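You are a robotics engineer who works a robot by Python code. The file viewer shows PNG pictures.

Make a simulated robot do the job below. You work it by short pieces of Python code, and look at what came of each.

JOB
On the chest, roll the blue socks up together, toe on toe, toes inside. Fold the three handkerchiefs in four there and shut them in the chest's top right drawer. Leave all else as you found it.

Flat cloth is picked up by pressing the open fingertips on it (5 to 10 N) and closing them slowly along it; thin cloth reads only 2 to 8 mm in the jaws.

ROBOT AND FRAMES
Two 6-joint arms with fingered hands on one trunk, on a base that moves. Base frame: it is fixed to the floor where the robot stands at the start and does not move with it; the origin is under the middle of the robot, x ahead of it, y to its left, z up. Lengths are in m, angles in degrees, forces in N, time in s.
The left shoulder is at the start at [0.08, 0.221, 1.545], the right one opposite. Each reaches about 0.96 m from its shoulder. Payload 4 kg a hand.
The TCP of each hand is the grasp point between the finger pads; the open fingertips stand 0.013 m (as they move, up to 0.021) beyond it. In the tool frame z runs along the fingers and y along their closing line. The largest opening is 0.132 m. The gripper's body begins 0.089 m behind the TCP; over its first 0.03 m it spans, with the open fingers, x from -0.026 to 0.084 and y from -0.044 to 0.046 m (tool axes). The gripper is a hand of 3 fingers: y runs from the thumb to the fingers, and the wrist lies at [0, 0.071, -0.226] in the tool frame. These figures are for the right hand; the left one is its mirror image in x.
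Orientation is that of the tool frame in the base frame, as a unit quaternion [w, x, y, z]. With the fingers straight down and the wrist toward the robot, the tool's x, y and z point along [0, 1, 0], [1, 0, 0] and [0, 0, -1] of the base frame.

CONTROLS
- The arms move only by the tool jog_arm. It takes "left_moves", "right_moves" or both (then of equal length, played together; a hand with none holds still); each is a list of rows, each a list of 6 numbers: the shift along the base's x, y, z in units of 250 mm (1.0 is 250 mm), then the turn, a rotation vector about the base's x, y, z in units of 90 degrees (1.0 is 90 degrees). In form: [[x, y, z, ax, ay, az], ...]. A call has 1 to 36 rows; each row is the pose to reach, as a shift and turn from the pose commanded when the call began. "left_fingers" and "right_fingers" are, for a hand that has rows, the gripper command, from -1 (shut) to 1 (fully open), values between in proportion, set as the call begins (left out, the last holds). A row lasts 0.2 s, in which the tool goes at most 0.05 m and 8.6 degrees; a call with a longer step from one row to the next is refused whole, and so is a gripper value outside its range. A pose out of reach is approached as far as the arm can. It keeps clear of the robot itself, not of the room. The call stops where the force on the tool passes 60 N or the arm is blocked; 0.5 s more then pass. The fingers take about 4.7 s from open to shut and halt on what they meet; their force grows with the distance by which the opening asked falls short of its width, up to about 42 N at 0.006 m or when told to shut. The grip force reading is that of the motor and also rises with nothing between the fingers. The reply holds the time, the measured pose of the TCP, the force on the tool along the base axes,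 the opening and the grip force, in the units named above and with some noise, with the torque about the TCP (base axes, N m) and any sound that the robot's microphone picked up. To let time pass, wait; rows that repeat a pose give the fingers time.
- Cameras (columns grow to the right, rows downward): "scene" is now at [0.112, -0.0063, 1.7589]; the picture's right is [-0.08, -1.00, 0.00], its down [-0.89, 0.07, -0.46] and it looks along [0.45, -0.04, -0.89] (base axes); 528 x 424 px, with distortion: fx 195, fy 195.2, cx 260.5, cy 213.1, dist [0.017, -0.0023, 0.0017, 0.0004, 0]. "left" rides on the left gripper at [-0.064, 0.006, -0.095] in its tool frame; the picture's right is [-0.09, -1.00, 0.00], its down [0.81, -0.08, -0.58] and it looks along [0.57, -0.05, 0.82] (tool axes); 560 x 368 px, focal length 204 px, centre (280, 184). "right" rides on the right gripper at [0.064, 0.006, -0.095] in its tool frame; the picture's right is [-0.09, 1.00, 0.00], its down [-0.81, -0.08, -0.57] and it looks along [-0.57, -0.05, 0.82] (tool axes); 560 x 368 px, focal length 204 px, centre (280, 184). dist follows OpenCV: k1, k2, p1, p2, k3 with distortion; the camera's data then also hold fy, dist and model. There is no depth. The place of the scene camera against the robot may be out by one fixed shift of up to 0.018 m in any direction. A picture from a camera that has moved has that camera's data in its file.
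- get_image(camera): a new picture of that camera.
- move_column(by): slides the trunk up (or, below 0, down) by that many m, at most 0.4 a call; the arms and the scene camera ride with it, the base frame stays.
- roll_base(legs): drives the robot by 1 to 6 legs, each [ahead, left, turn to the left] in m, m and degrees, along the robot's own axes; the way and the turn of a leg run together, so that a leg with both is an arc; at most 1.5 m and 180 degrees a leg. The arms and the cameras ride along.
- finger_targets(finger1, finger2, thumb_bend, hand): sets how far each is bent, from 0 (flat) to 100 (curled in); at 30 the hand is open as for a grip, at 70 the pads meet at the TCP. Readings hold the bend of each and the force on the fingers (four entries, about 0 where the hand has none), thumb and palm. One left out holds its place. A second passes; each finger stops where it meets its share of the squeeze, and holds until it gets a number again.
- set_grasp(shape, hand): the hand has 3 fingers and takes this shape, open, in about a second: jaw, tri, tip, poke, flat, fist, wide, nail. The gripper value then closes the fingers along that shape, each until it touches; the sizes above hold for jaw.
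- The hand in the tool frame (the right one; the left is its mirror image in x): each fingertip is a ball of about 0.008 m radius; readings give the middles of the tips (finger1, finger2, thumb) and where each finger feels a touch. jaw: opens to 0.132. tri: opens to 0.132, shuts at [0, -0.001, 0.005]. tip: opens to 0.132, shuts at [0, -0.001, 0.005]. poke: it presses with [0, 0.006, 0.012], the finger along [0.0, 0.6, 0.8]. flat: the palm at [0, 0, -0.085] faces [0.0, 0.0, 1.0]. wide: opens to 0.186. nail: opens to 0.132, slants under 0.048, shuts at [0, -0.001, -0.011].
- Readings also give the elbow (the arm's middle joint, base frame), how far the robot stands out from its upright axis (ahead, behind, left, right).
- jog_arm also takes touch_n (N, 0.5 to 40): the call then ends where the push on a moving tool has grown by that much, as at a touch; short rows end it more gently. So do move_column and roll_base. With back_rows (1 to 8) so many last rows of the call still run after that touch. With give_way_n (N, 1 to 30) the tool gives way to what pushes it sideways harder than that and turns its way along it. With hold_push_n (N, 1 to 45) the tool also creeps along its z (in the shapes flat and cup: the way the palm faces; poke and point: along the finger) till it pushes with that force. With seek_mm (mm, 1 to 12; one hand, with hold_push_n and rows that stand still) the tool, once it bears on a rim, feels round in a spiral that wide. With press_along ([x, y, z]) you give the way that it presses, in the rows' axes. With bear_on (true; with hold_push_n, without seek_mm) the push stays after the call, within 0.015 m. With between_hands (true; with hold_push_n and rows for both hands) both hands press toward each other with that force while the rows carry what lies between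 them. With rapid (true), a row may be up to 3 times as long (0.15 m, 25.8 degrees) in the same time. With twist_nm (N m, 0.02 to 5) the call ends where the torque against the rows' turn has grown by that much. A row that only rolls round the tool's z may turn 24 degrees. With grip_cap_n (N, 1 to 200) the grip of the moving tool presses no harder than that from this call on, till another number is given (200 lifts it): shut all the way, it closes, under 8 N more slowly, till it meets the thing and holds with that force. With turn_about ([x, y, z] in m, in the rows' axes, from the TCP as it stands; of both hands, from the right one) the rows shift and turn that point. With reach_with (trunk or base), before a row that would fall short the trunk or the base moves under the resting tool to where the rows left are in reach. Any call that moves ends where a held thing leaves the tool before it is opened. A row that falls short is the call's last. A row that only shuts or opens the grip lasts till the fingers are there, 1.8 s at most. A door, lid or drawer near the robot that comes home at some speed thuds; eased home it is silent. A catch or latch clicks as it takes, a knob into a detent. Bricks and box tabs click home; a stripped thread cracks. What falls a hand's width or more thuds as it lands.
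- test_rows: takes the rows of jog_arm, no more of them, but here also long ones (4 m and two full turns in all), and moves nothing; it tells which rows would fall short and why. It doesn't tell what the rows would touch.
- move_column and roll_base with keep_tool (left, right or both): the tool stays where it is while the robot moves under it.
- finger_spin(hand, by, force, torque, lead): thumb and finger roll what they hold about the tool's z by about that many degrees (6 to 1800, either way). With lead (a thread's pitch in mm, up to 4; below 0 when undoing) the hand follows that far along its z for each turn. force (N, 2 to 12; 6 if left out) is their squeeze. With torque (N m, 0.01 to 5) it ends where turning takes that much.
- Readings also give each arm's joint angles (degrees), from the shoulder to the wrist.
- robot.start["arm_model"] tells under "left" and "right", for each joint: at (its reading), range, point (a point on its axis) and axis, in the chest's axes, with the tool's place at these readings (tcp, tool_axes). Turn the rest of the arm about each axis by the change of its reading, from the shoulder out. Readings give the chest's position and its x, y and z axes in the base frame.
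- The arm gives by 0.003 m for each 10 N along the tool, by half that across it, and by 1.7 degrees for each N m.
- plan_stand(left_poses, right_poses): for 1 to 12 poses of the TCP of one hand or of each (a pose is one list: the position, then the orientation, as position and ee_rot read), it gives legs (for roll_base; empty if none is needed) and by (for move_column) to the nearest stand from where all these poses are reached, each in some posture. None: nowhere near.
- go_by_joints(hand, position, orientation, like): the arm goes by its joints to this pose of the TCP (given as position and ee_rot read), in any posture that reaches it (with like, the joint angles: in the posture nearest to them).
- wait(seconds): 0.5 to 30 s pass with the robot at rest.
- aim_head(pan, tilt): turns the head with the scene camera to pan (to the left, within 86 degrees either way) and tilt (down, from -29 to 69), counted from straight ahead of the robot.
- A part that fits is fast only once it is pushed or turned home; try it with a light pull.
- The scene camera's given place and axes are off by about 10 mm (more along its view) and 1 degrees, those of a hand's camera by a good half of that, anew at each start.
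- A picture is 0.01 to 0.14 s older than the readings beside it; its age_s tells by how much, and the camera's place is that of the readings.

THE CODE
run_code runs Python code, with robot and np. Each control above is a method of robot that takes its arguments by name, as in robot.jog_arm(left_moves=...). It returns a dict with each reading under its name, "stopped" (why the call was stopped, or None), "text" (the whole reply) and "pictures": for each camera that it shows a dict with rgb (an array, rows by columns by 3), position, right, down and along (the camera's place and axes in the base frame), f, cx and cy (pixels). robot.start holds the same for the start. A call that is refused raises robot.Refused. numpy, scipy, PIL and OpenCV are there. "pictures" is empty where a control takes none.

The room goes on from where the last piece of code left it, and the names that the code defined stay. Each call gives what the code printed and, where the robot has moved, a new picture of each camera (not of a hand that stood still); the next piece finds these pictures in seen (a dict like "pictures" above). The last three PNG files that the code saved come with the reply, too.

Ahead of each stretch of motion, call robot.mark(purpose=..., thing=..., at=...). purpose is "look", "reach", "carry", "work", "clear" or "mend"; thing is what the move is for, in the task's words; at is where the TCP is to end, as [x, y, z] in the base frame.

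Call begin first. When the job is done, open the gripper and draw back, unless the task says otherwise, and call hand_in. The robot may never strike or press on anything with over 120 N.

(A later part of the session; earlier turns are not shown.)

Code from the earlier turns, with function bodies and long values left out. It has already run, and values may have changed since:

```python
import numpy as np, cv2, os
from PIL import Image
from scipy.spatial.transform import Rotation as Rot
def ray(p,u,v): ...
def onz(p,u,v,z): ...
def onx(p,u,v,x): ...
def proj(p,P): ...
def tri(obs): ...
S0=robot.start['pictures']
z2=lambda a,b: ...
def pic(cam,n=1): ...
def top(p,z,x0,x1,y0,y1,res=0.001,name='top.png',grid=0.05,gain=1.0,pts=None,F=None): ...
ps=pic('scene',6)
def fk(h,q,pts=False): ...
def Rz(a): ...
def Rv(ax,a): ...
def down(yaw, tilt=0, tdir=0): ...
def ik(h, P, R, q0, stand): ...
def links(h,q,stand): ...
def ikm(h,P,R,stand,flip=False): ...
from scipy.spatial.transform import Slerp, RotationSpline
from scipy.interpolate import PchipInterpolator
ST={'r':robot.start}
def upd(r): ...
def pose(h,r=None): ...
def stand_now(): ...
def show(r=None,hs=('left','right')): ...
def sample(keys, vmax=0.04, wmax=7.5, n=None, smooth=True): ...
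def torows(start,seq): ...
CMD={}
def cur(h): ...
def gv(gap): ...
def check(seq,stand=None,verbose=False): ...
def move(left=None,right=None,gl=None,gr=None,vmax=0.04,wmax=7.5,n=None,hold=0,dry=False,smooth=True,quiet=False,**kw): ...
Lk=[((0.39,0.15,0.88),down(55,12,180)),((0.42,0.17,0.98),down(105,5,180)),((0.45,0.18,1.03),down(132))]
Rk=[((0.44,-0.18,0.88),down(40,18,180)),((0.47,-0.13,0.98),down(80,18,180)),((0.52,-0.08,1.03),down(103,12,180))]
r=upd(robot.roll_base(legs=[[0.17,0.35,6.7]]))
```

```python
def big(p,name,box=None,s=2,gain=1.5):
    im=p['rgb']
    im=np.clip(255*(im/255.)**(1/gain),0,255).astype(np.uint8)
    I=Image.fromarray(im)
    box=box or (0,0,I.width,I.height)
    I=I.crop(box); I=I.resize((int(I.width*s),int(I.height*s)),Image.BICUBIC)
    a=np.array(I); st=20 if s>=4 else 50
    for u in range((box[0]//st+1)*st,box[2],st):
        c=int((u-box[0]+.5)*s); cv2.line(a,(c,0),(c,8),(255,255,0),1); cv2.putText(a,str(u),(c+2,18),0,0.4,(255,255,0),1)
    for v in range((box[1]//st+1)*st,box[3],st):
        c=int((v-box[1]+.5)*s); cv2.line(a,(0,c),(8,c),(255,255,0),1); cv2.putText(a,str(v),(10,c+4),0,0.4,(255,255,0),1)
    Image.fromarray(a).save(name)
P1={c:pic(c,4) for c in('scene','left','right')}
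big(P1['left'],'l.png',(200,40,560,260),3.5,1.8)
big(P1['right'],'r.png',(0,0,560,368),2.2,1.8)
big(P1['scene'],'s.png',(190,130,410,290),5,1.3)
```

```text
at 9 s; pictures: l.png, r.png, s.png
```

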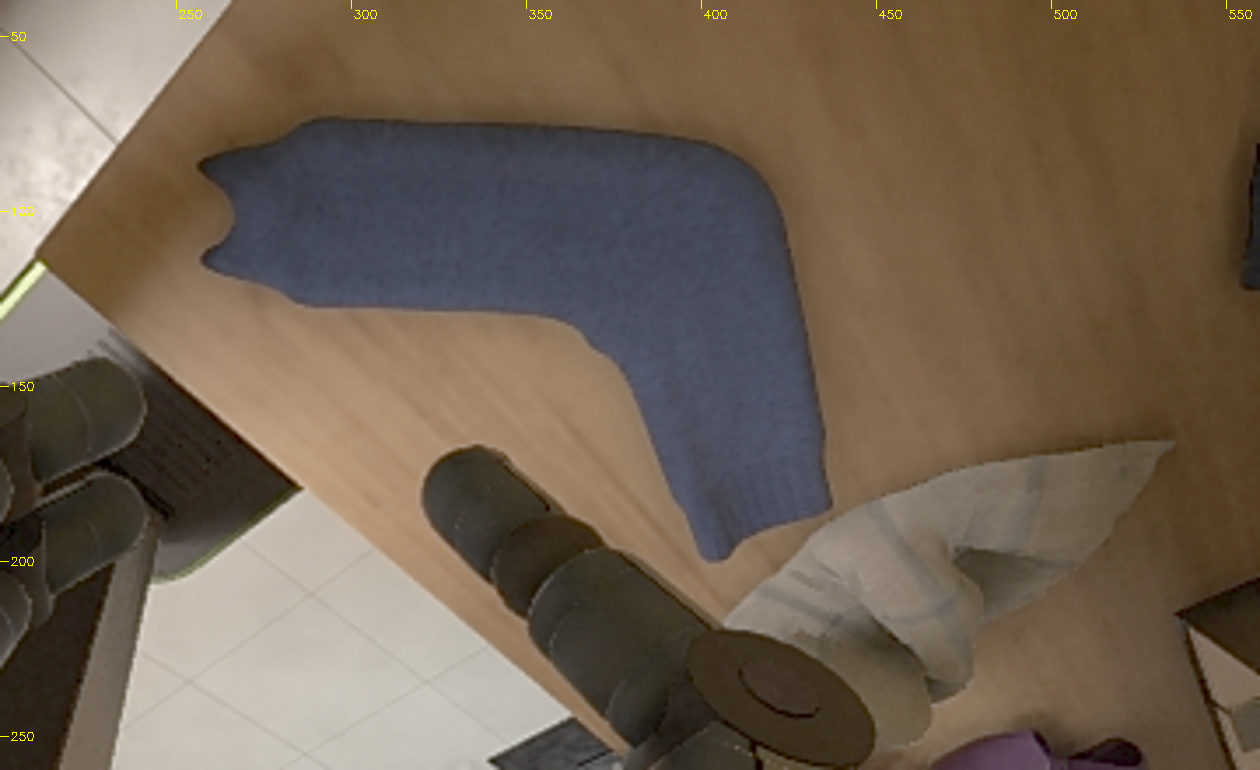

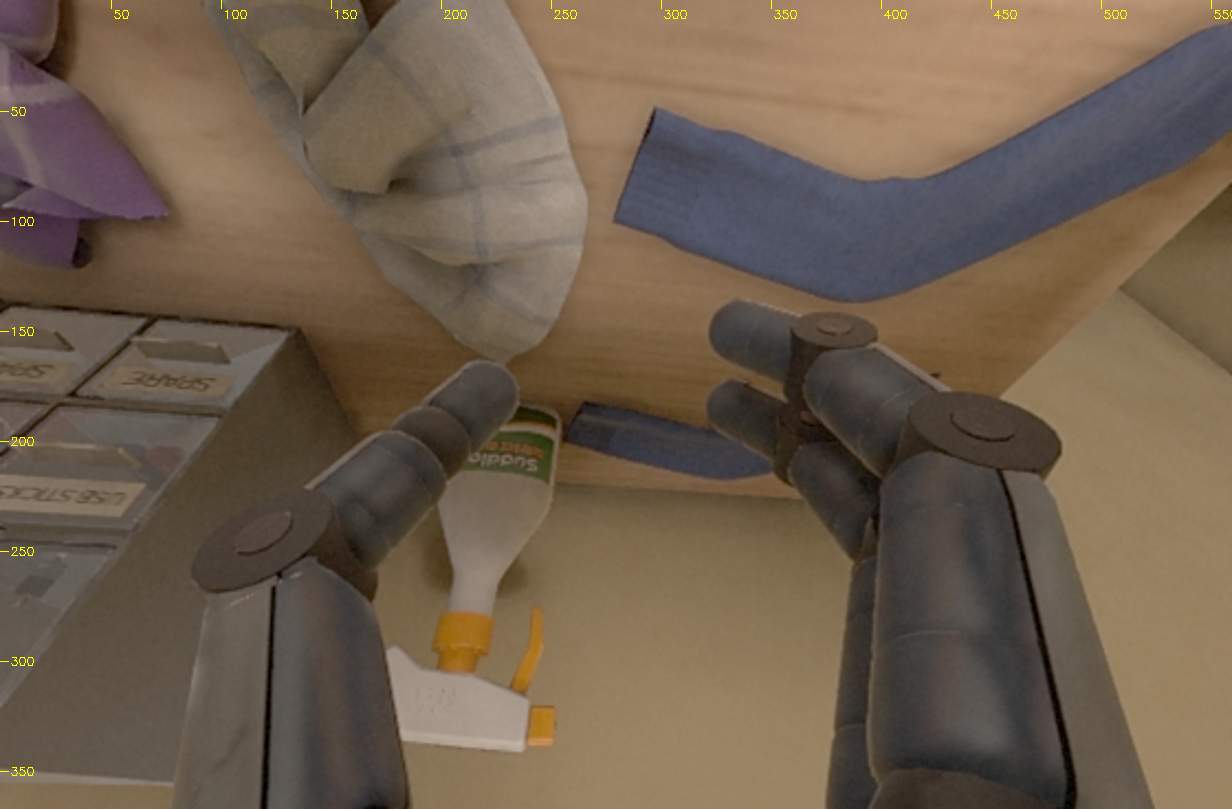

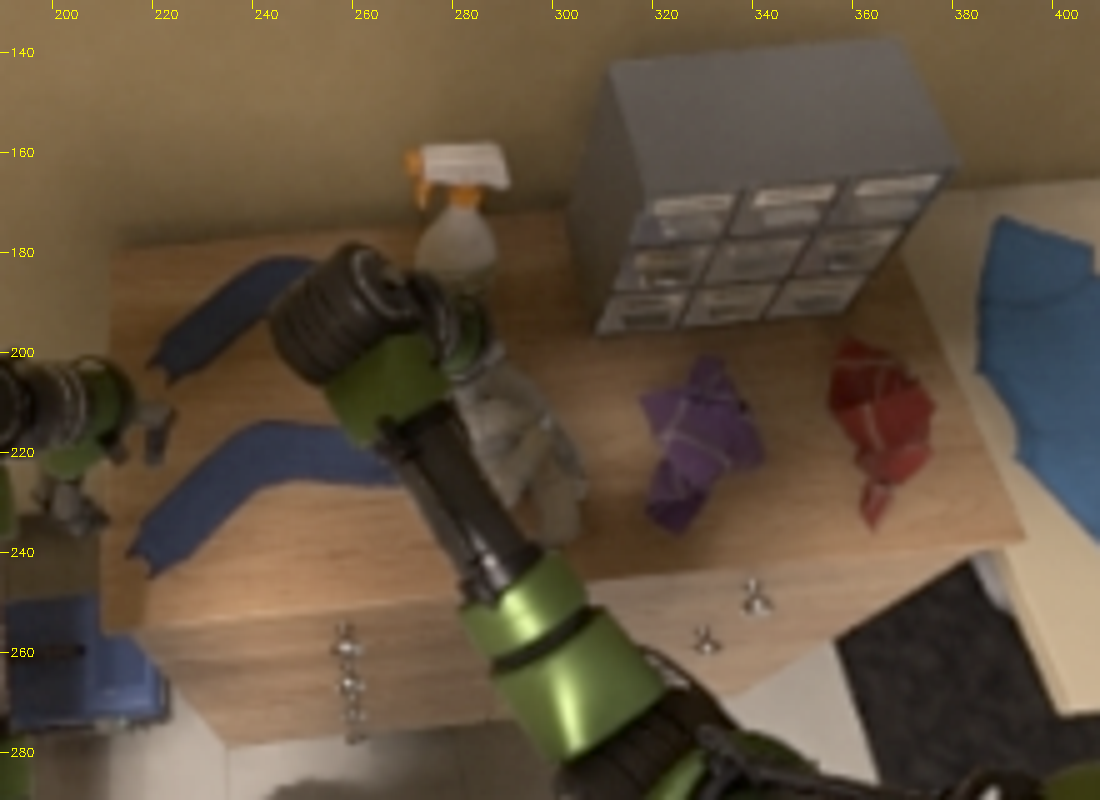

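```python
L,Rr,S=P1['left'],P1['right'],P1['scene']
print(tri([(L,437,185),(Rr,279,99.5)]))
print(tri([(L,404,200),(Rr,297.5,48.5)]))
print('cab corner',tri([(L,536,214.5),(Rr,135,149)]), tri([(S,308.6,196.3),(Rr,135,149)]),tri([(S,308.6,196.3),(ps,*z2(592,380))]))
print('chest FL',tri([(L,210,112.5),(S,209.8,255.6)]),tri([(L,210,112.5),(ps,*z2(104,692))]))
print('toe',tri([(L,256.5,86),(S,214.8,240)]),tri([(L,256.5,86),(ps,*z2(130,621))]))
print('nozzle',tri([(Rr,251,329),(S,270.3,161.5)]),tri([(Rr,251,329),(ps,*z2(344,222))]))
a=top(L,0.86,0.45,1.0,0.15,0.7,name='a.png',gain=1.8);b=top(Rr,0.86,0.45,1.0,0.15,0.7,name='b.png',gain=1.8);c=top(S,0.86,0.45,1.0,0.15,0.7,name='c.png',gain=1.5)
def cat(names,out,ax=1):
    ims=[np.array(Image.open(n)) for n in names]
    m=max(i.shape[1-ax] for i in ims)
    ims=[np.pad(i,[(0,m-i.shape[0]),(0,0),(0,0)] if ax==1 else [(0,0),(0,m-i.shape[1]),(0,0)]) for i in ims]
    for n in names: os.remove(n)
    Image.fromarray(np.concatenate(ims,ax)).save(out)
cat(['a.png','b.png','c.png'],'t.png')
```

```text
(array([0.7059, 0.346 , 0.8612]), [np.float64(0.001520714405167744), np.float64(0.001520714405167565)])
(array([0.6506, 0.3513, 0.8649]), [np.float64(0.001177915620268576), np.float64(0.0011779156202685146)])
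cab corner (array([0.8487, 0.1404, 0.8461]), [np.float64(0.004206286536629964), np.float64(0.004206286536630128)]) (array([0.8551, 0.1278, 0.8365]), [np.float64(0.008431436908656317), np.float64(0.008431436908656394)]) (array([0.8392, 0.1269, 0.8458]), [np.float64(0.0017605891110788982), np.float64(0.0017605891110789376)])
chest FL (array([0.4941, 0.6295, 0.8406]), [np.float64(0.009559378343471953), np.float64(0.009559378343471984)]) (array([0.4928, 0.6285, 0.8271]), [np.float64(0.012455048127572489), np.float64(0.012455048127572445)])
toe (array([0.5687, 0.6166, 0.843 ]), [np.float64(0.011188487825147312), np.float64(0.01118848782514718)]) (array([0.5684, 0.6169, 0.8266]), [np.float64(0.011684812912036185), np.float64(0.01168481291203589)])
nozzle (array([0.875 , 0.3544, 1.0747]), [np.float64(0.0069951247614634315), np.float64(0.006995124761463481)]) (array([0.8745, 0.3485, 1.0683]), [np.float64(0.013755459448389361), np.float64(0.013755459448389434)])
at 9 s; pictures: t.png
```

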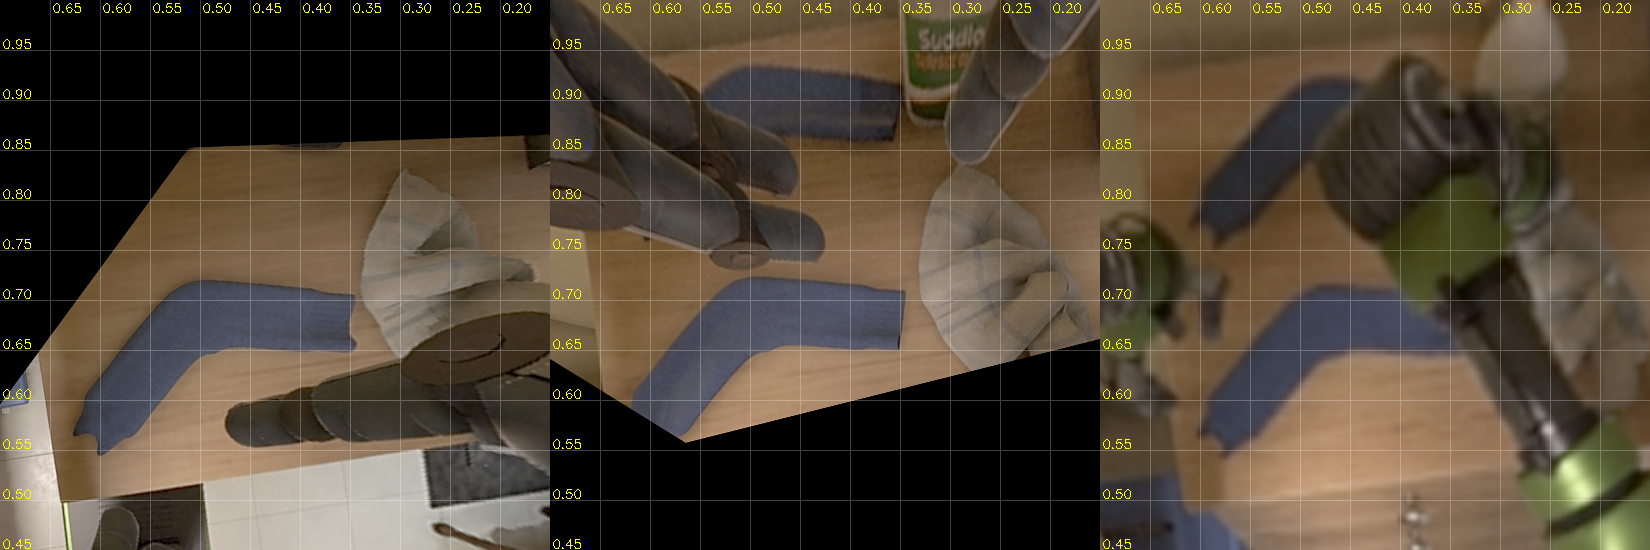

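```python
s=stand_now()
for cz in(1.50,1.45,1.40,1.35):
    stand=(s[0],s[1],s[2],cz);print(stand)
    for h,P,R in(('left',(0.79,0.597,0.87),down(139)),('left',(0.58,0.591,0.87),down(139)),('right',(0.893,0.42,0.87),down(100)),('right',(0.893,0.42,0.87),down(110)),('right',(0.893,0.42,0.87),down(110,8,180)),('right',(0.683,0.415,0.87),down(110,8,180)),('right',(0.73,0.415,0.96),down(110,8,180))):
        q,e=ikm(h,P,R,stand);print('  ',h,P,q.round(0),round(e,3),links(h,q,stand)[3])
```

```text
(0.1532, 0.3672, 6.2, 1.5)
   left (0.79, 0.597, 0.87) [ -1.  26.   0.  56.  34. -57. 121.] 0.0 [0.4046 0.6133 1.1807]
   left (0.58, 0.591, 0.87) [  1.  -9.   0. 100.  32. -66. 125.] 0.0 [0.1867 0.5927 1.1239]
   right (0.893, 0.42, 0.87) [-21.  53.   0.  12. -39. -69. -56.] 0.068 [0.5388 0.3032 1.303 ]
   right (0.893, 0.42, 0.87) [-21.  52.   0.  12. -42. -64. -63.] 0.061 [0.5373 0.3037 1.3011]
   right (0.893, 0.42, 0.87) [-22.  51.   0.  12. -47. -63. -56.] 0.048 [0.531  0.3076 1.2952]
   right (0.683, 0.415, 0.87) [-35.  19.   0.  66. -42. -95. -66.] 0.0 [0.3732 0.26   1.1584]
   right (0.73, 0.415, 0.96) [ -32.   24.    0.   73.  -44. -102.  -77.] 0.0 [0.4025 0.2709 1.1737]
(0.1532, 0.3672, 6.2, 1.45)
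   left (0.79, 0.597, 0.87) [ -1.  24.   0.  67.  31. -65. 127.] 0.0 [0.3952 0.6124 1.125 ]
   left (0.58, 0.591, 0.87) [  1.  -9.   0. 109.  30. -73. 130.] 0.0 [0.1862 0.5926 1.0739]
   right (0.893, 0.42, 0.87) [-21.  56.   0.  12. -38. -75. -59.] 0.05 [0.549  0.3102 1.2744]
   right (0.893, 0.42, 0.87) [-22.  56.   0.  12. -41. -70. -67.] 0.043 [0.5476 0.311  1.2727]
   right (0.893, 0.42, 0.87) [-23.  55.   0.  12. -46. -69. -60.] 0.029 [0.5413 0.3158 1.2669]
   right (0.683, 0.415, 0.87) [ -35.   18.    0.   76.  -43. -102.  -72.] 0.0 [0.3684 0.2557 1.1054]
   right (0.73, 0.415, 0.96) [ -32.   25.    0.   80.  -45. -108.  -83.] 0.0 [0.4058 0.2735 1.1262]
(0.1532, 0.3672, 6.2, 1.4)
   left (0.79, 0.597, 0.87) [ -1.  24.   0.  75.  29. -72. 132.] 0.0 [0.3946 0.6124 1.0746]
   left (0.58, 0.591, 0.87) [  1.  -8.   0. 116.  29. -81. 134.] 0.0 [0.1931 0.5936 1.0236]
   right (0.893, 0.42, 0.87) [-22.  60.   0.  12. -38. -81. -63.] 0.035 [0.5582 0.3164 1.2471]
   right (0.893, 0.42, 0.87) [-22.  60.   0.  12. -40. -76. -70.] 0.028 [0.5569 0.3173 1.2455]
   right (0.893, 0.42, 0.87) [-23.  59.   0.  12. -45. -75. -64.] 0.013 [0.5509 0.3231 1.24  ]
   right (0.683, 0.415, 0.87) [ -35.   18.    0.   84.  -44. -107.  -78.] 0.0 [0.3694 0.2565 1.056 ]
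   right (0.73, 0.415, 0.96) [ -31.   27.    0.   86.  -47. -113.  -89.] 0.0 [0.4137 0.2795 1.0823]
(0.1532, 0.3672, 6.2, 1.35)
   left (0.79, 0.597, 0.87) [ -1.  25.   0.  82.  28. -79. 136.] 0.0 [0.4006 0.6129 1.0282]
   left (0.58, 0.591, 0.87) [  1.  -6.   0. 123.  29. -88. 138.] 0.0 [0.2078 0.5955 0.9734]
   right (0.893, 0.42, 0.87) [-22.  64.   0.  12. -38. -86. -66.] 0.022 [0.5663 0.3215 1.2206]
   right (0.893, 0.42, 0.87) [-22.  64.   0.  12. -40. -81. -74.] 0.015 [0.5651 0.3227 1.2193]
   right (0.893, 0.42, 0.87) [-23.  60.   0.  19. -44. -83. -70.] 0.0 [0.5523 0.3251 1.1947]
   right (0.683, 0.415, 0.87) [ -35.   19.    0.   90.  -46. -113.  -84.] 0.0 [0.3753 0.2617 1.0096]
   right (0.73, 0.415, 0.96) [-32.  28.   0.  92. 131. 115.  85.] 0.01 [0.4205 0.2848 1.038 ]
at 9 s; pictures: none, as the robot has not moved
```

```python
for stand in((0.16,0.367,22,1.47),(0.16,0.367,25,1.47),(0.16,0.367,25,1.50)):
    print(stand)
    for h,P,R in(('left',(0.79,0.597,0.87),down(139)),('left',(0.58,0.591,0.87),down(139)),('left',(0.68,0.5,0.87),down(115)),('left',(0.68,0.36,0.87),down(90)),('right',(0.893,0.42,0.87),down(100)),('right',(0.683,0.415,0.87),down(100)),('right',(0.73,0.415,0.96),down(100,8,180)),('right',)+pose('right')):
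        q,e=ikm(h,P,R,stand);print('  ',h,P,q.round(0),round(e,3),links(h,q,stand)[3])
```

```text
(0.16, 0.367, 22, 1.47)
   left (0.79, 0.597, 0.87) [-18.  38.   0.  41.  34. -54. 120.] 0.0 [0.4093 0.6197 1.199 ]
   left (0.58, 0.591, 0.87) [-16.  -0.   0.  97.  30. -69. 130.] 0.0 [0.1842 0.6044 1.0951]
   left (0.68, 0.5, 0.87) [-26.  19.   0.  71.  36. -72. 114.] 0.0 [0.3087 0.5892 1.1293]
   left (0.68, 0.36, 0.87) [-40.  30.   0.  55.  39. -75. 100.] 0.0 [0.3591 0.5335 1.1651]
   right (0.893, 0.42, 0.87) [ -6.  53.   0.  12. -38. -79. -60.] 0.014 [0.601  0.3414 1.2778]
   right (0.683, 0.415, 0.87) [ -17.   12.    0.   81.  -37. -111.  -69.] 0.0 [0.4053 0.2662 1.1124]
   right (0.73, 0.415, 0.96) [-16.  15.   0.  92. 136. 115. 104.] 0.001 [0.4201 0.2746 1.1184]
   right [0.6755 0.3434 1.0304] [ -14.    2.    0.  120.  -50. -115.  -94.] 0.001 [0.3554 0.2213 1.0969]
(0.16, 0.367, 25, 1.47)
   left (0.79, 0.597, 0.87) [-21.  42.   0.  33.  36. -51. 118.] 0.0 [0.4163 0.6202 1.2189]
   left (0.58, 0.591, 0.87) [-20.   1.   0.  95.  30. -69. 129.] 0.0 [0.1842 0.6046 1.0965]
   left (0.68, 0.5, 0.87) [-29.  22.   0.  68.  36. -72. 113.] 0.0 [0.3093 0.5879 1.1357]
   left (0.68, 0.36, 0.87) [-42.  33.   0.  50.  40. -73.  99.] 0.0 [0.3605 0.5302 1.1755]
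   right (0.893, 0.42, 0.87) [ -2.  53.   0.  12. -38. -80. -61.] 0.007 [0.6097 0.3481 1.2762]
   right (0.683, 0.415, 0.87) [ -14.   10.    0.   84.  -37. -112.  -69.] 0.0 [0.4049 0.2665 1.1086]
   right (0.73, 0.415, 0.96) [-13.  13.   0.  94. 136. 115. 104.] 0.003 [0.4194 0.2748 1.1139]
   right [0.6755 0.3434 1.0304] [ -11.    0.    0.  122.  -50. -115.  -95.] 0.001 [0.3552 0.2227 1.0955]
(0.16, 0.367, 25, 1.5)
   left (0.79, 0.597, 0.87) [-21.  50.   0.  12.  45. -40. 106.] 0.003 [0.4477 0.6221 1.2893]
   left (0.58, 0.591, 0.87) [-20.   2.   0.  89.  31. -65. 127.] 0.0 [0.1856 0.6047 1.1267]
   left (0.68, 0.5, 0.87) [-29.  22.   0.  62.  38. -67. 109.] 0.0 [0.3147 0.5876 1.1686]
   left (0.68, 0.36, 0.87) [-42.  35.   0.  41.  41. -68.  94.] 0.0 [0.3722 0.5266 1.2157]
   right (0.893, 0.42, 0.87) [ -2.  51.   0.  12. -39. -76. -59.] 0.019 [0.6029 0.3437 1.2933]
   right (0.683, 0.415, 0.87) [ -14.   11.    0.   78.  -36. -108.  -66.] 0.0 [0.4068 0.2681 1.1393]
   right (0.73, 0.415, 0.96) [ -13.   13.    0.   90.  -43. -112.  -73.] 0.0 [0.4175 0.2735 1.1431]
   right [0.6755 0.3434 1.0304] [ -11.   -2.    0.  119.  -48. -112.  -90.] 0.0 [0.346  0.2161 1.1245]
at 9 s; pictures: none, as the robot has not moved
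```

```python
print('nozzle',[onx(Rr,251,329,x) for x in(0.875,0.9)])
robot.mark(purpose='reach',thing='far blue sock',at=[0.79,0.597,0.87])
r=upd(robot.roll_base(legs=[[0.005,0.0,17]],keep_tool='both'));CMD.clear();show()
Lk=[((0.78,0.60,1.0),down(139))]
Rk=[((0.80,0.42,1.01),down(113,8,180)),((0.875,0.44,1.0),down(115,5,180))]
move(Lk,Rk,dry=True);
```

```text
nozzle [array([0.875 , 0.3614, 1.0734]), array([0.9   , 0.3644, 1.0701])]
t 11.9 stopped None stand [0.1557, 0.3664, 23.1] 1.5449
  left [0.5778 0.5917 1.0299] yaw 138 z [ 0. -0. -1.] F [-0.1, 0.3, 0.4] gap 0.0498 gf 0.0 ff [0.0, 0.0, 0.0, 0.0, 0.1, 0.1] q [-17.3, 1.8, 0.0, 108.8, 28.8, -82.1, 135.6]
  right [0.6752 0.3399 1.0306] yaw 109 z [ 0.21  0.03 -0.98] F [-0.4, 0.1, 0.2] gap 0.0496 gf 0.1 ff [0.0, 0.0, 0.1, 0.1, 0.0, 0.0] q [-12.5, -2.8, 0.0, 112.7, -46.2, -106.5, -84.3]
Traceback (most recent call last):
  File "code12", line 7, in <module>
    move(Lk,Rk,dry=True);
    ~~~~^^^^^^^^^^^^^^^^
  File "code6", line 82, in move
    seq=sample(keys,vmax,wmax,n,smooth)
  File "code6", line 39, in sample
    P=PchipInterpolator(t,Ps)(s*t[-1]) if (smooth and K>2) else np.stack([np.interp(s*t[-1],t,Ps[:,j]) for j in range(3)],1)
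                                                                          ~~~~~~~~~^^^^^^^^^^^^^^^^^^^
ValueError: fp and xp are not of the same length.
at 12 s; pictures: scene, right
```

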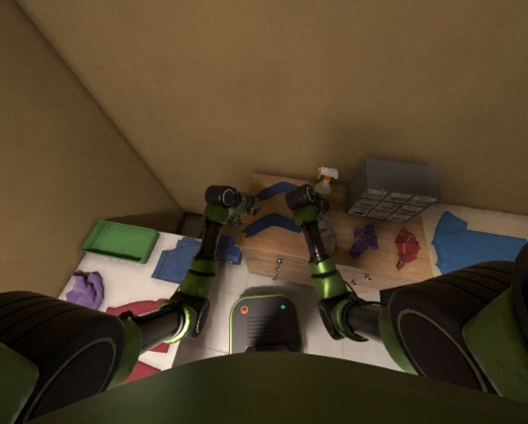

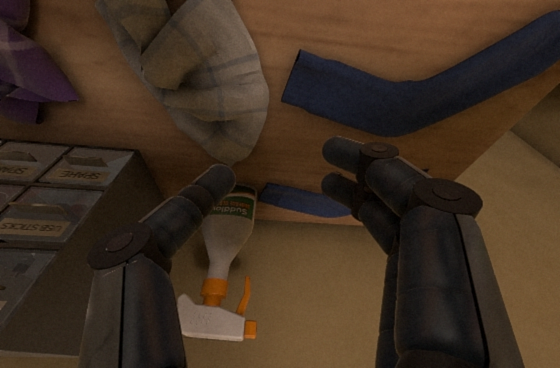

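```python
Lk=[((0.71,0.598,1.015),down(139)),((0.78,0.60,1.0),down(139))]
Rk=[((0.80,0.425,1.01),down(113,8,180)),((0.875,0.445,1.0),down(115,5,180))]
move(Lk,Rk,dry=True)
move(Lk,Rk,gl=0.045,gr=0.04)
P2={c:pic(c,3) for c in('scene','left','right')}
r=upd(robot.move_column(by=-0.075));CMD.clear();show()
P3={c:pic(c,3) for c in('scene','left','right')}
top(P2['left'],0.86,0.5,1.0,0.25,0.7,name='a.png',gain=2);top(P3['left'],0.86,0.5,1.0,0.25,0.7,name='b.png',gain=2);top(P2['right'],0.86,0.5,1.0,0.25,0.7,name='c.png',gain=2);top(P3['right'],0.86,0.5,1.0,0.25,0.7,name='d.png',gain=2)
cat(['a.png','b.png','c.png','d.png'],'t.png')
```

```text
left rows 7 max err 0.0000 at 1 end err 0.0000 min [-19.   5.   0.  56.  29. -81. 127.] max [-17.  35.   0. 104.  31. -64. 135.] elbow [0.3852 0.6195 1.2583]
right rows 7 max err 0.0000 at 0 end err 0.0000 min [ -13.    2.    0.   50.  -46. -106.  -84.] max [ -9.  38.   0. 107. -42. -90. -81.] elbow [0.5358 0.3302 1.272 ]
every row is in reach
left fingertips at the last pose, as now bent (base frame): [[0.763, 0.63, 0.995], [0.747, 0.612, 0.995], [0.805, 0.578, 0.996]]
right fingertips at the last pose, as now bent (base frame): [[0.85, 0.47, 0.993], [0.872, 0.48, 0.995], [0.889, 0.415, 0.998]]
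t 14.9 stopped None stand [0.1557, 0.3664, 23.1] 1.5449
  left [0.7797 0.6    0.9998] yaw 139 z [ 0.  0. -1.] F [0.0, -0.2, -0.2] gap 0.0454 gf 0.0 ff [0.0, 0.0, 0.0, 0.0, 0.0, 0.0] q [-18.7, 33.6, 0.0, 58.4, 30.4, -64.7, 128.0]
  right [0.8754 0.4459 1.0002] yaw 115 z [ 0.09 -0.   -1.  ] F [-0.5, 0.0, 0.2] gap 0.0395 gf 0.1 ff [0.2, 0.0, 0.0, 0.0, 0.0, 0.0] q [-8.8, 37.0, 0.0, 52.0, -42.4, -90.5, -81.1]
t 16.4 stopped None stand [0.1557, 0.3664, 23.1] 1.4699
  left [0.7799 0.5999 0.9252] yaw 139 z [ 0. -0. -1.] F [-0.3, 0.0, 0.5] gap 0.0454 gf 0.0 ff [0.1, 0.0, 0.0, 0.0, 0.0, 0.0] q [-18.7, 33.6, 0.0, 58.5, 30.4, -64.7, 128.1]
  right [0.8753 0.4454 0.9255] yaw 115 z [ 0.09 -0.   -1.  ] F [-0.3, 0.3, 0.3] gap 0.0395 gf 0.0 ff [0.1, 0.0, 0.1, 0.0, 0.1, 0.0] q [-8.7, 36.9, 0.0, 52.2, -42.5, -90.6, -81.2]
at 16 s; pictures: scene, right, left, t.png
```

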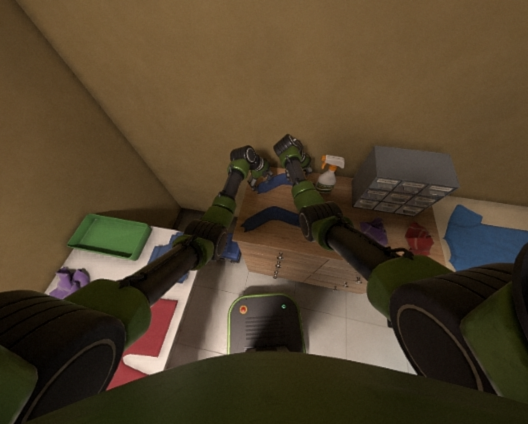

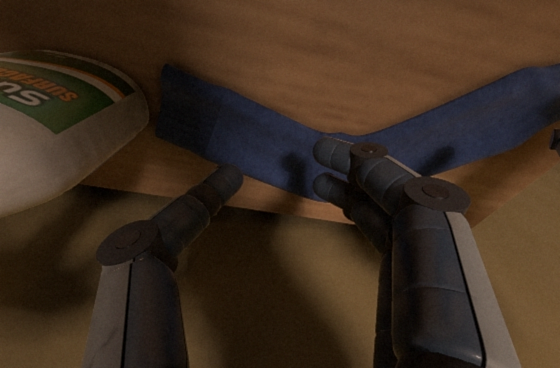

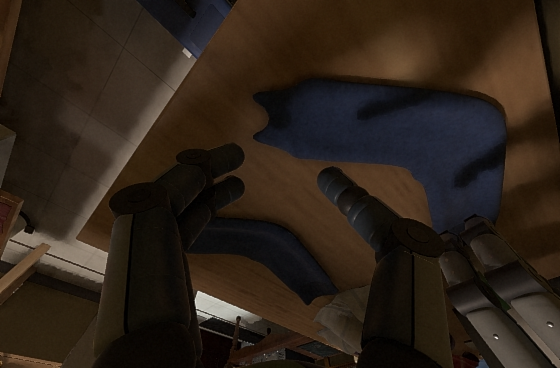

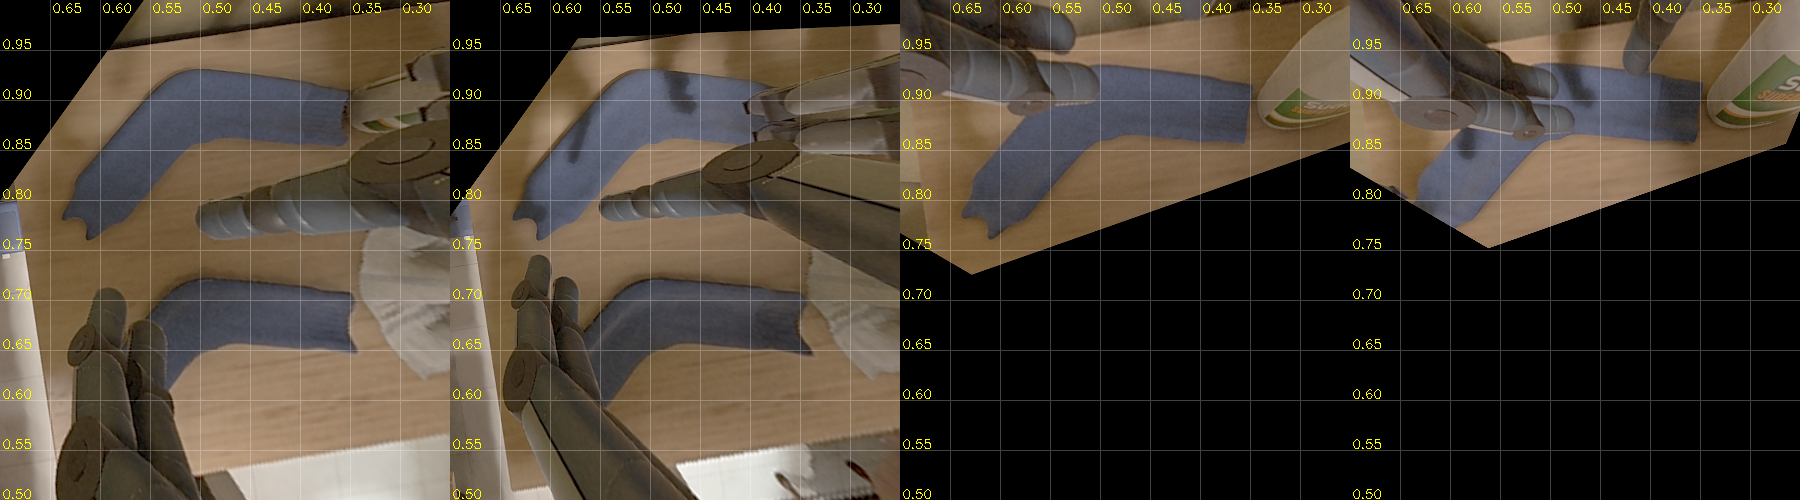

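```python
robot.mark(purpose='reach',thing='far blue sock',at=[0.80,0.597,0.87])
move([((0.80,0.597,0.884),down(138))],[((0.892,0.42,0.884),down(115,5,180))],vmax=0.02)
def still(hs,n=3,gl=None,gr=None,quiet=False,**kw):
    args={h+'_moves':[[0]*6]*n for h in hs}
    if gl is not None: args['left_fingers']=gv(gl)
    if gr is not None: args['right_fingers']=gv(gr)
    r=upd(robot.jog_arm(**args,**kw))
    if 'hold_push_n' in kw or r['stopped']:
        for h in hs: CMD.pop(h,None)
    if not quiet: show(r,hs)
    return r
r=still(['left','right'],6,hold_push_n=7)
print(r['left_fingertips'],r['right_fingertips'])
```

```text
t 18.3 stopped None stand [0.1557, 0.3664, 23.1] 1.47
  left [0.7995 0.597  0.8843] yaw 138 z [-0. -0. -1.] F [-0.1, -0.3, 0.4] gap 0.0454 gf 0.0 ff [0.1, 0.0, 0.0, 0.0, 0.0, 0.0] q [-19.0, 40.7, 0.0, 39.1, 34.5, -54.8, 120.0]
  right [0.8909 0.4201 0.8836] yaw 115 z [ 0.09 -0.   -1.  ] F [-0.1, 0.1, 0.2] gap 0.0395 gf 0.0 ff [0.0, 0.0, 0.0, 0.1, 0.0, 0.0] q [-5.9, 39.0, 0.0, 41.3, -43.0, -81.8, -77.6]
t 20.4 stopped None stand [0.1557, 0.3664, 23.1] 1.4701
  left [0.8003 0.5973 0.8756] yaw 138 z [ 0. -0. -1.] F [-2.3, -0.1, 11.0] gap 0.044 gf 0.1 ff [0.0, 0.0, 0.0, 0.0, 0.0, 0.0] q [-18.9, 42.8, 0.0, 33.3, 36.2, -51.8, 117.3]
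  right [0.8917 0.4205 0.8775] yaw 115 z [ 0.09  0.01 -1.  ] F [-0.7, 0.2, 7.0] gap 0.0392 gf 0.1 ff [0.1, 0.0, 0.0, 0.0, 0.0, 0.0] q [-5.7, 40.7, 0.0, 37.0, -43.0, -79.7, -76.0]
[[-0.0116, 0.03, 0.0058], [0.0122, 0.0305, 0.005], [0.0008, -0.0313, 0.0043]] [[0.0117, 0.0273, 0.0046], [-0.0119, 0.0274, 0.005], [0.0002, -0.029, 0.0046]]
at 20 s; pictures: scene, right, left
```

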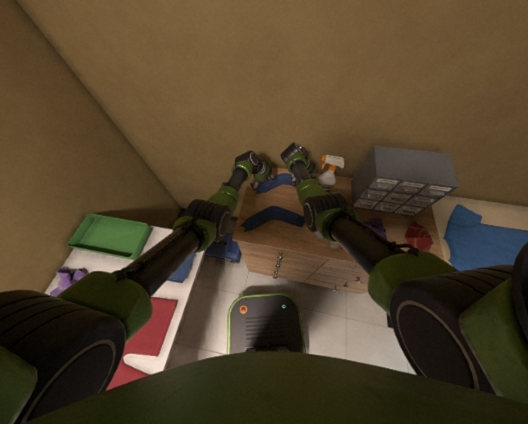

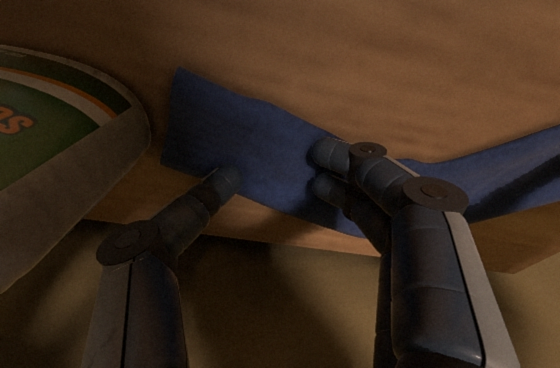

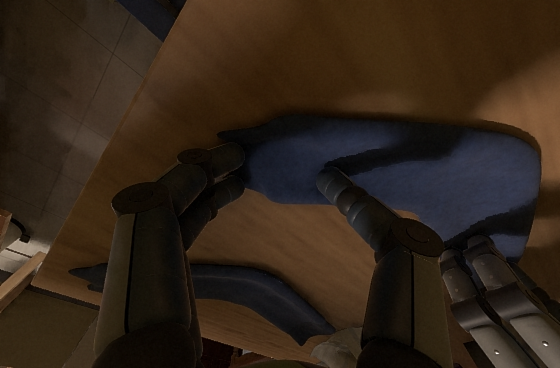

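```python
r=still(['left','right'],8,gl=0,gr=0,hold_push_n=7)
print(r['left_fingertips'],r['right_fingertips'])
P4={c:pic(c,3) for c in('left','right')}
big(P4['left'],'a.png',(150,60,560,330),2,2);big(P4['right'],'b.png',(100,40,510,310),2,2);cat(['a.png','b.png'],'t.png')
```

```text
t 25.5 stopped None stand [0.1557, 0.3664, 23.1] 1.47
  left [0.8006 0.5977 0.8733] yaw 138 z [ 0.01 -0.   -1.  ] F [0.2, -1.5, 6.7] gap 0.005 gf 41.8 ff [0.1, 0.0, 0.0, 0.1, 0.0, 0.1] q [-18.9, 42.6, 0.0, 33.4, 36.3, -51.5, 117.0]
  right [0.8931 0.4209 0.8684] yaw 115 z [ 0.09 -0.   -1.  ] F [-1.4, 1.5, 7.2] gap 0.0 gf 41.7 ff [0.0, 0.0, 0.0, 0.0, 0.1, 0.0] q [-5.8, 42.3, 0.0, 32.6, -43.7, -77.8, -73.8]
[[-0.0123, -0.0027, 0.004], [0.0121, -0.0019, 0.0021], [-0.0002, -0.0148, 0.0016]] [[0.0123, 0.0008, -0.0022], [-0.0117, -0.0088, -0.0016], [-0.0002, 0.0131, -0.0055]]
at 25 s; pictures: scene, right, left, t.png
```

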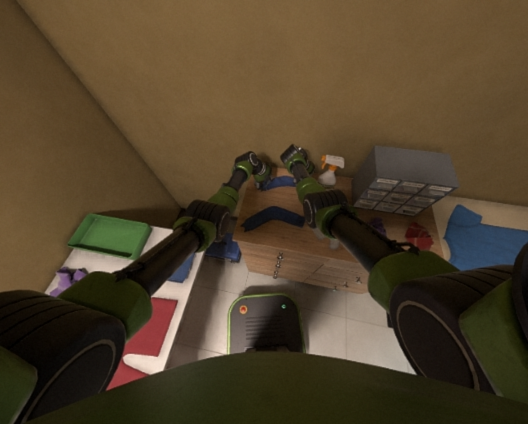

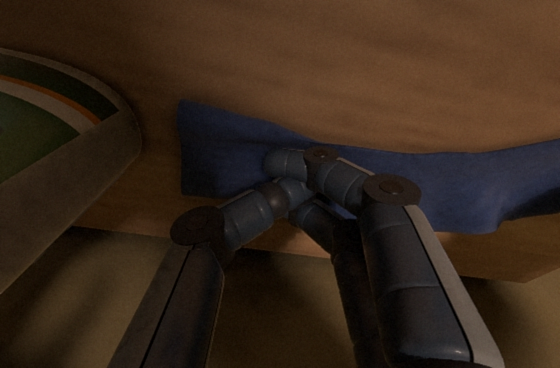

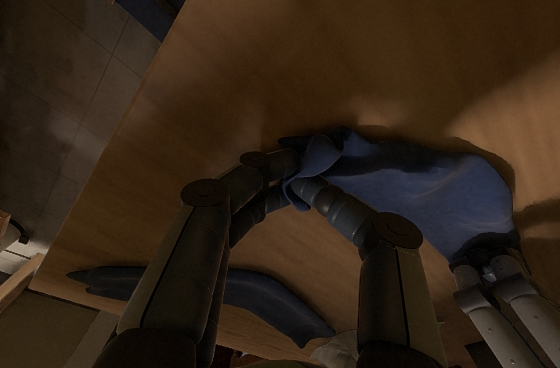

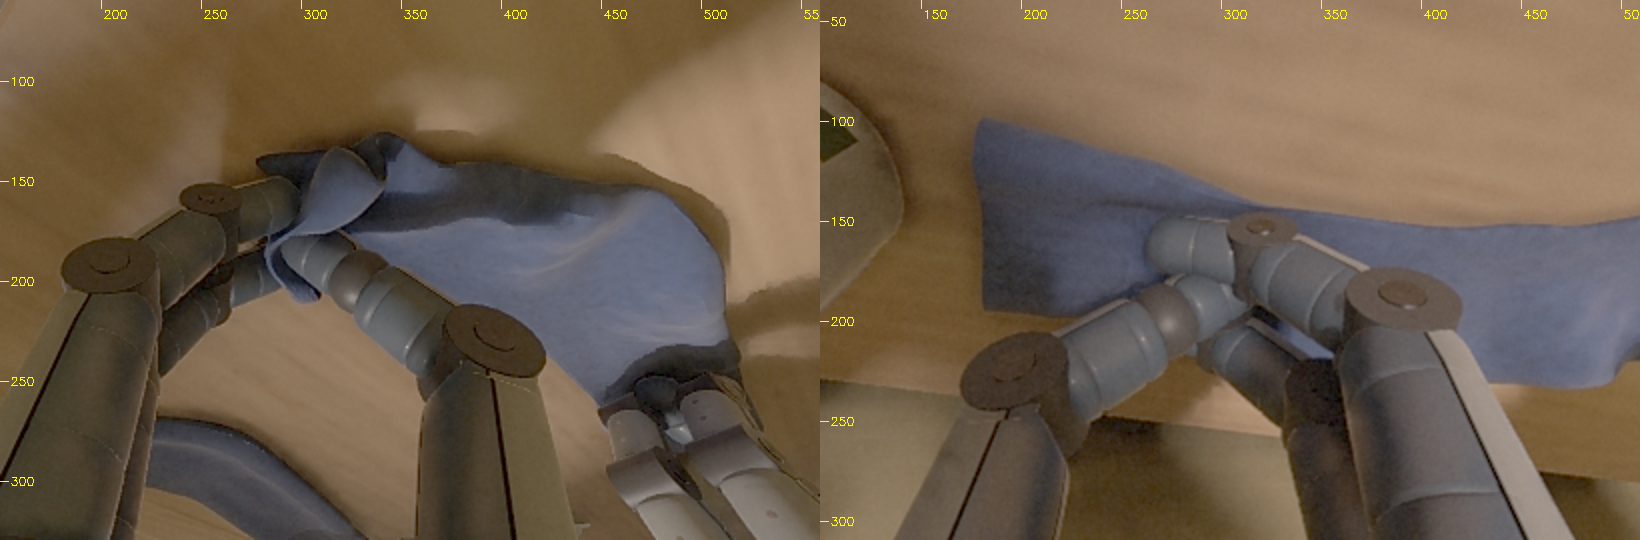

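```python
top(P3['right'],0.86,0.75,1.0,0.3,0.65,res=0.0006,name='a.png',gain=2);top(P4['right'],0.86,0.75,1.0,0.3,0.65,res=0.0006,name='b.png',gain=2);top(P4['left'],0.86,0.75,1.0,0.3,0.65,res=0.0006,name='c.png',gain=2)
cat(['a.png','b.png','c.png'],'t.png')
big(pic('right',6),'u.png',(220,130,400,250),6,2.2)
print(ST['r']['text'])
```

```text
time: 25.5
left_position: [0.8006, 0.5977, 0.8733]
left_ee_rot: [0.002, -0.408, 0.913, -0.002]
left_wrist_force: [0.2, -1.5, 6.7]
left_mean force: [0.26, -1.45, 6.88]
left_torque: [0.08, -0.08, 0.0]
left_finger_gap: 0.005
left_gripper_force: 41.8
left_shape: jaw
left_bend: [74.0, 75.0, 64.0]
left_finger forces: [0.1, 0.0, 0.0, 0.1, 0.0, 0.1]
left_fingertips: [[-0.0123, -0.0027, 0.004], [0.0121, -0.0019, 0.0021], [-0.0002, -0.0148, 0.0016]]
left_joint angles: [-18.9, 42.6, 0.0, 33.4, 36.3, -51.5, 117.0]
left_elbow: [0.423, 0.621, 1.22]
right_position: [0.8931, 0.4209, 0.8684]
right_ee_rot: [0.043, -0.219, 0.975, -0.01]
right_wrist_force: [-1.4, 1.5, 7.2]
right_mean force: [-1.07, 1.4, 6.74]
right_torque: [-0.07, 0.1, 0.0]
right_finger_gap: 0.0
right_gripper_force: 41.7
right_shape: jaw
right_bend: [75.0, 78.0, 75.0]
right_finger forces: [0.0, 0.0, 0.0, 0.0, 0.1, 0.0]
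right_fingertips: [[0.0123, 0.0008, -0.0022], [-0.0117, -0.0088, -0.0016], [-0.0002, 0.0131, -0.0055]]
right_joint angles: [-5.8, 42.3, 0.0, 32.6, -43.7, -77.8, -73.8]
right_elbow: [0.56, 0.33, 1.218]
left joints allow a turn about the tool's z of: [10.0, -30.0]
right joints allow a turn about the tool's z of: [10.0, -80.0]
trunk travel left (down, up): [-0.723, 0.117]
robot x, y, heading: [0.1557, 0.3664, 23.1]
stands out: [0.77, 0.29, 0.31, 0.3]
chest position: [0.1578, 0.3671, 1.47]
chest axes: [[0.9199, 0.3921, -0.0022], [-0.3921, 0.9199, 0.0], [0.002, 0.0008, 1.0]]
head pan, tilt: [-4.5, 62.8]
at 25 s; pictures: t.png, u.png
```

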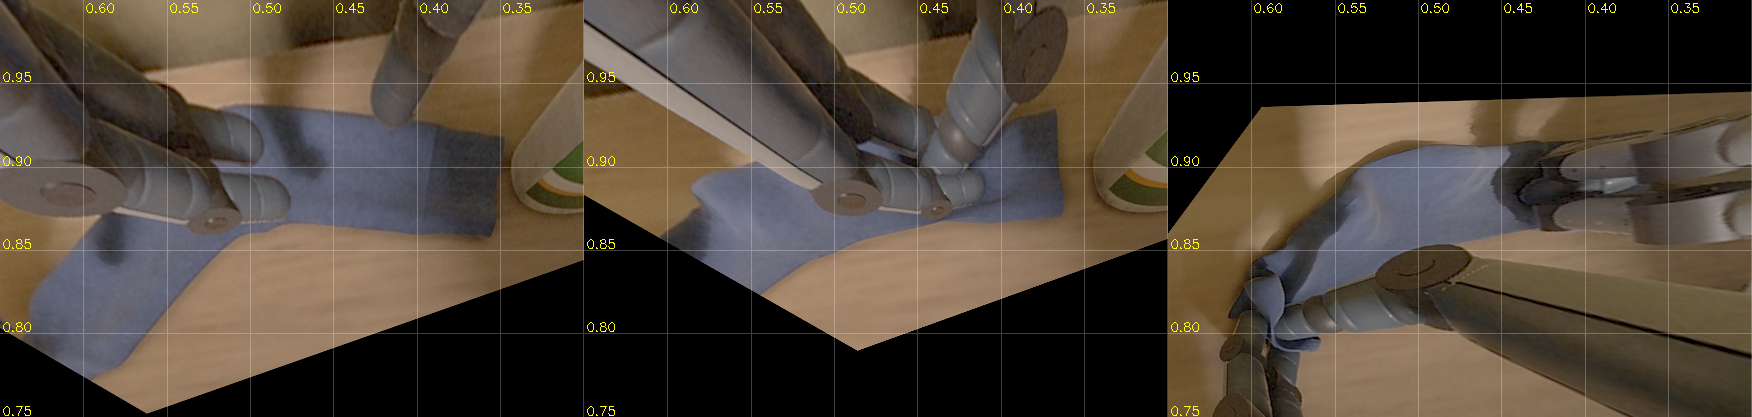

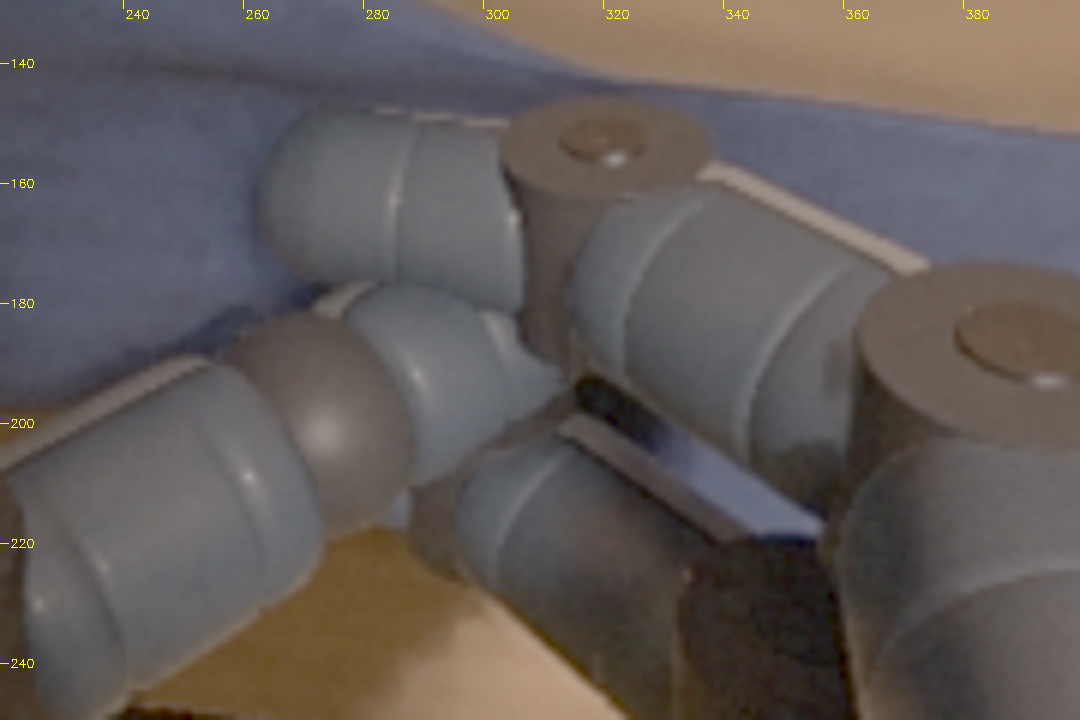

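```python
robot.mark(purpose='carry',thing='far blue sock',at=[0.795,0.60,0.89])
move([((0.797,0.598,0.888),down(138))],[((0.888,0.42,0.897),down(112,2,180))],vmax=0.012)
P5={c:pic(c,3) for c in('left','right')}
big(P5['left'],'a.png',(150,60,560,330),2,2);big(P5['right'],'b.png',(100,40,510,310),2,2);cat(['a.png','b.png'],'t.png')
```

```text
t 26.7 stopped None stand [0.1557, 0.3664, 23.1] 1.4699
  left [0.796  0.5977 0.8848] yaw 138 z [-0.01  0.01 -1.  ] F [0.2, 0.0, -0.2] gap 0.005 gf 42.5 ff [0.1, 0.1, 0.0, 0.0, 0.0, 0.0] q [-19.1, 39.6, 0.0, 41.3, 33.5, -55.7, 121.0]
  right [0.8878 0.4195 0.894 ] yaw 112 z [ 0.03  0.   -1.  ] F [-0.4, 0.3, 0.2] gap 0.0 gf 24.7 ff [0.1, 0.1, 0.1, 0.0, 0.0, 0.0] q [-5.3, 41.4, 0.0, 39.4, -40.7, -85.7, -77.8]
at 27 s; pictures: scene, right, left, t.png
```

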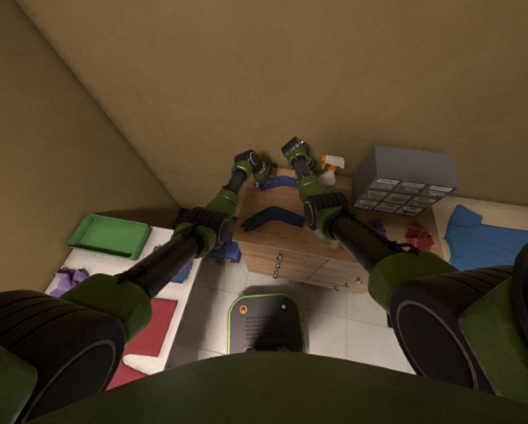

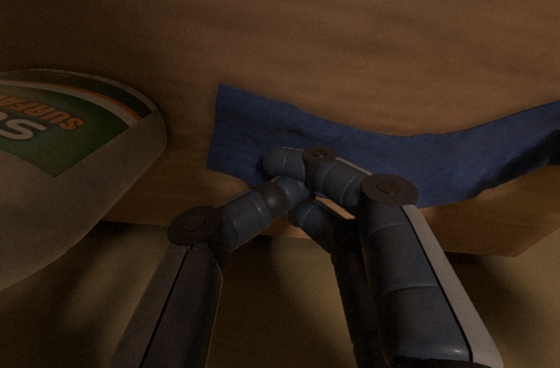

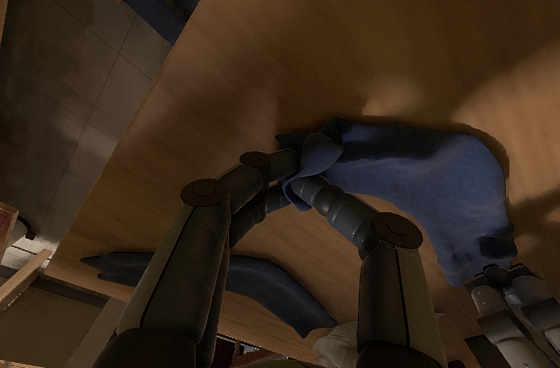

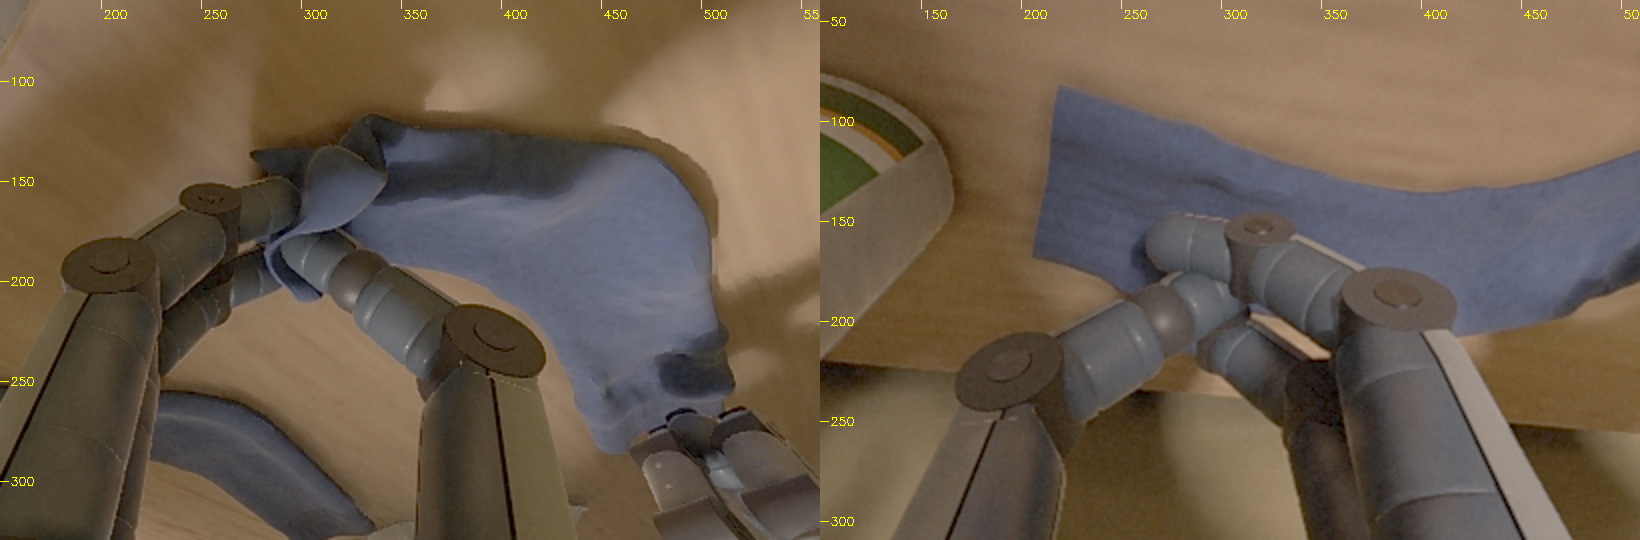

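```python
robot.mark(purpose='mend',thing='cuff of the far blue sock',at=[0.88,0.425,0.875])
move([((0.79,0.636,0.882),down(138))],[((0.88,0.425,0.897),down(103))],gr=0.045,vmax=0.01,hold=3)
P6={c:pic(c,3) for c in('left','right')}
top(P6['right'],0.861,0.72,1.0,0.3,0.7,res=0.0005,name='a.png',gain=2);top(P6['left'],0.861,0.72,1.0,0.3,0.7,res=0.0005,name='b.png',gain=2)
cat(['a.png','b.png'],'t.png')
```

```text
t 29.4 stopped None stand [0.1557, 0.3664, 23.1] 1.47
  left [0.7888 0.6355 0.8789] yaw 138 z [-0.01  0.01 -1.  ] F [0.4, -0.2, 0.1] gap 0.005 gf 42.3 ff [0.0, 0.0, 0.1, 0.0, 0.0, 0.0] q [-15.4, 39.1, 0.0, 41.0, 35.1, -57.2, 117.0]
  right [0.8796 0.4242 0.8944] yaw 103 z [ 0.    0.01 -1.  ] F [-0.4, 0.0, 0.4] gap 0.0459 gf 0.0 ff [0.0, 0.0, 0.1, 0.0, 0.0, 0.0] q [-5.5, 45.7, 0.0, 31.5, -38.0, -89.7, -69.7]
at 29 s; pictures: scene, right, left, t.png
```

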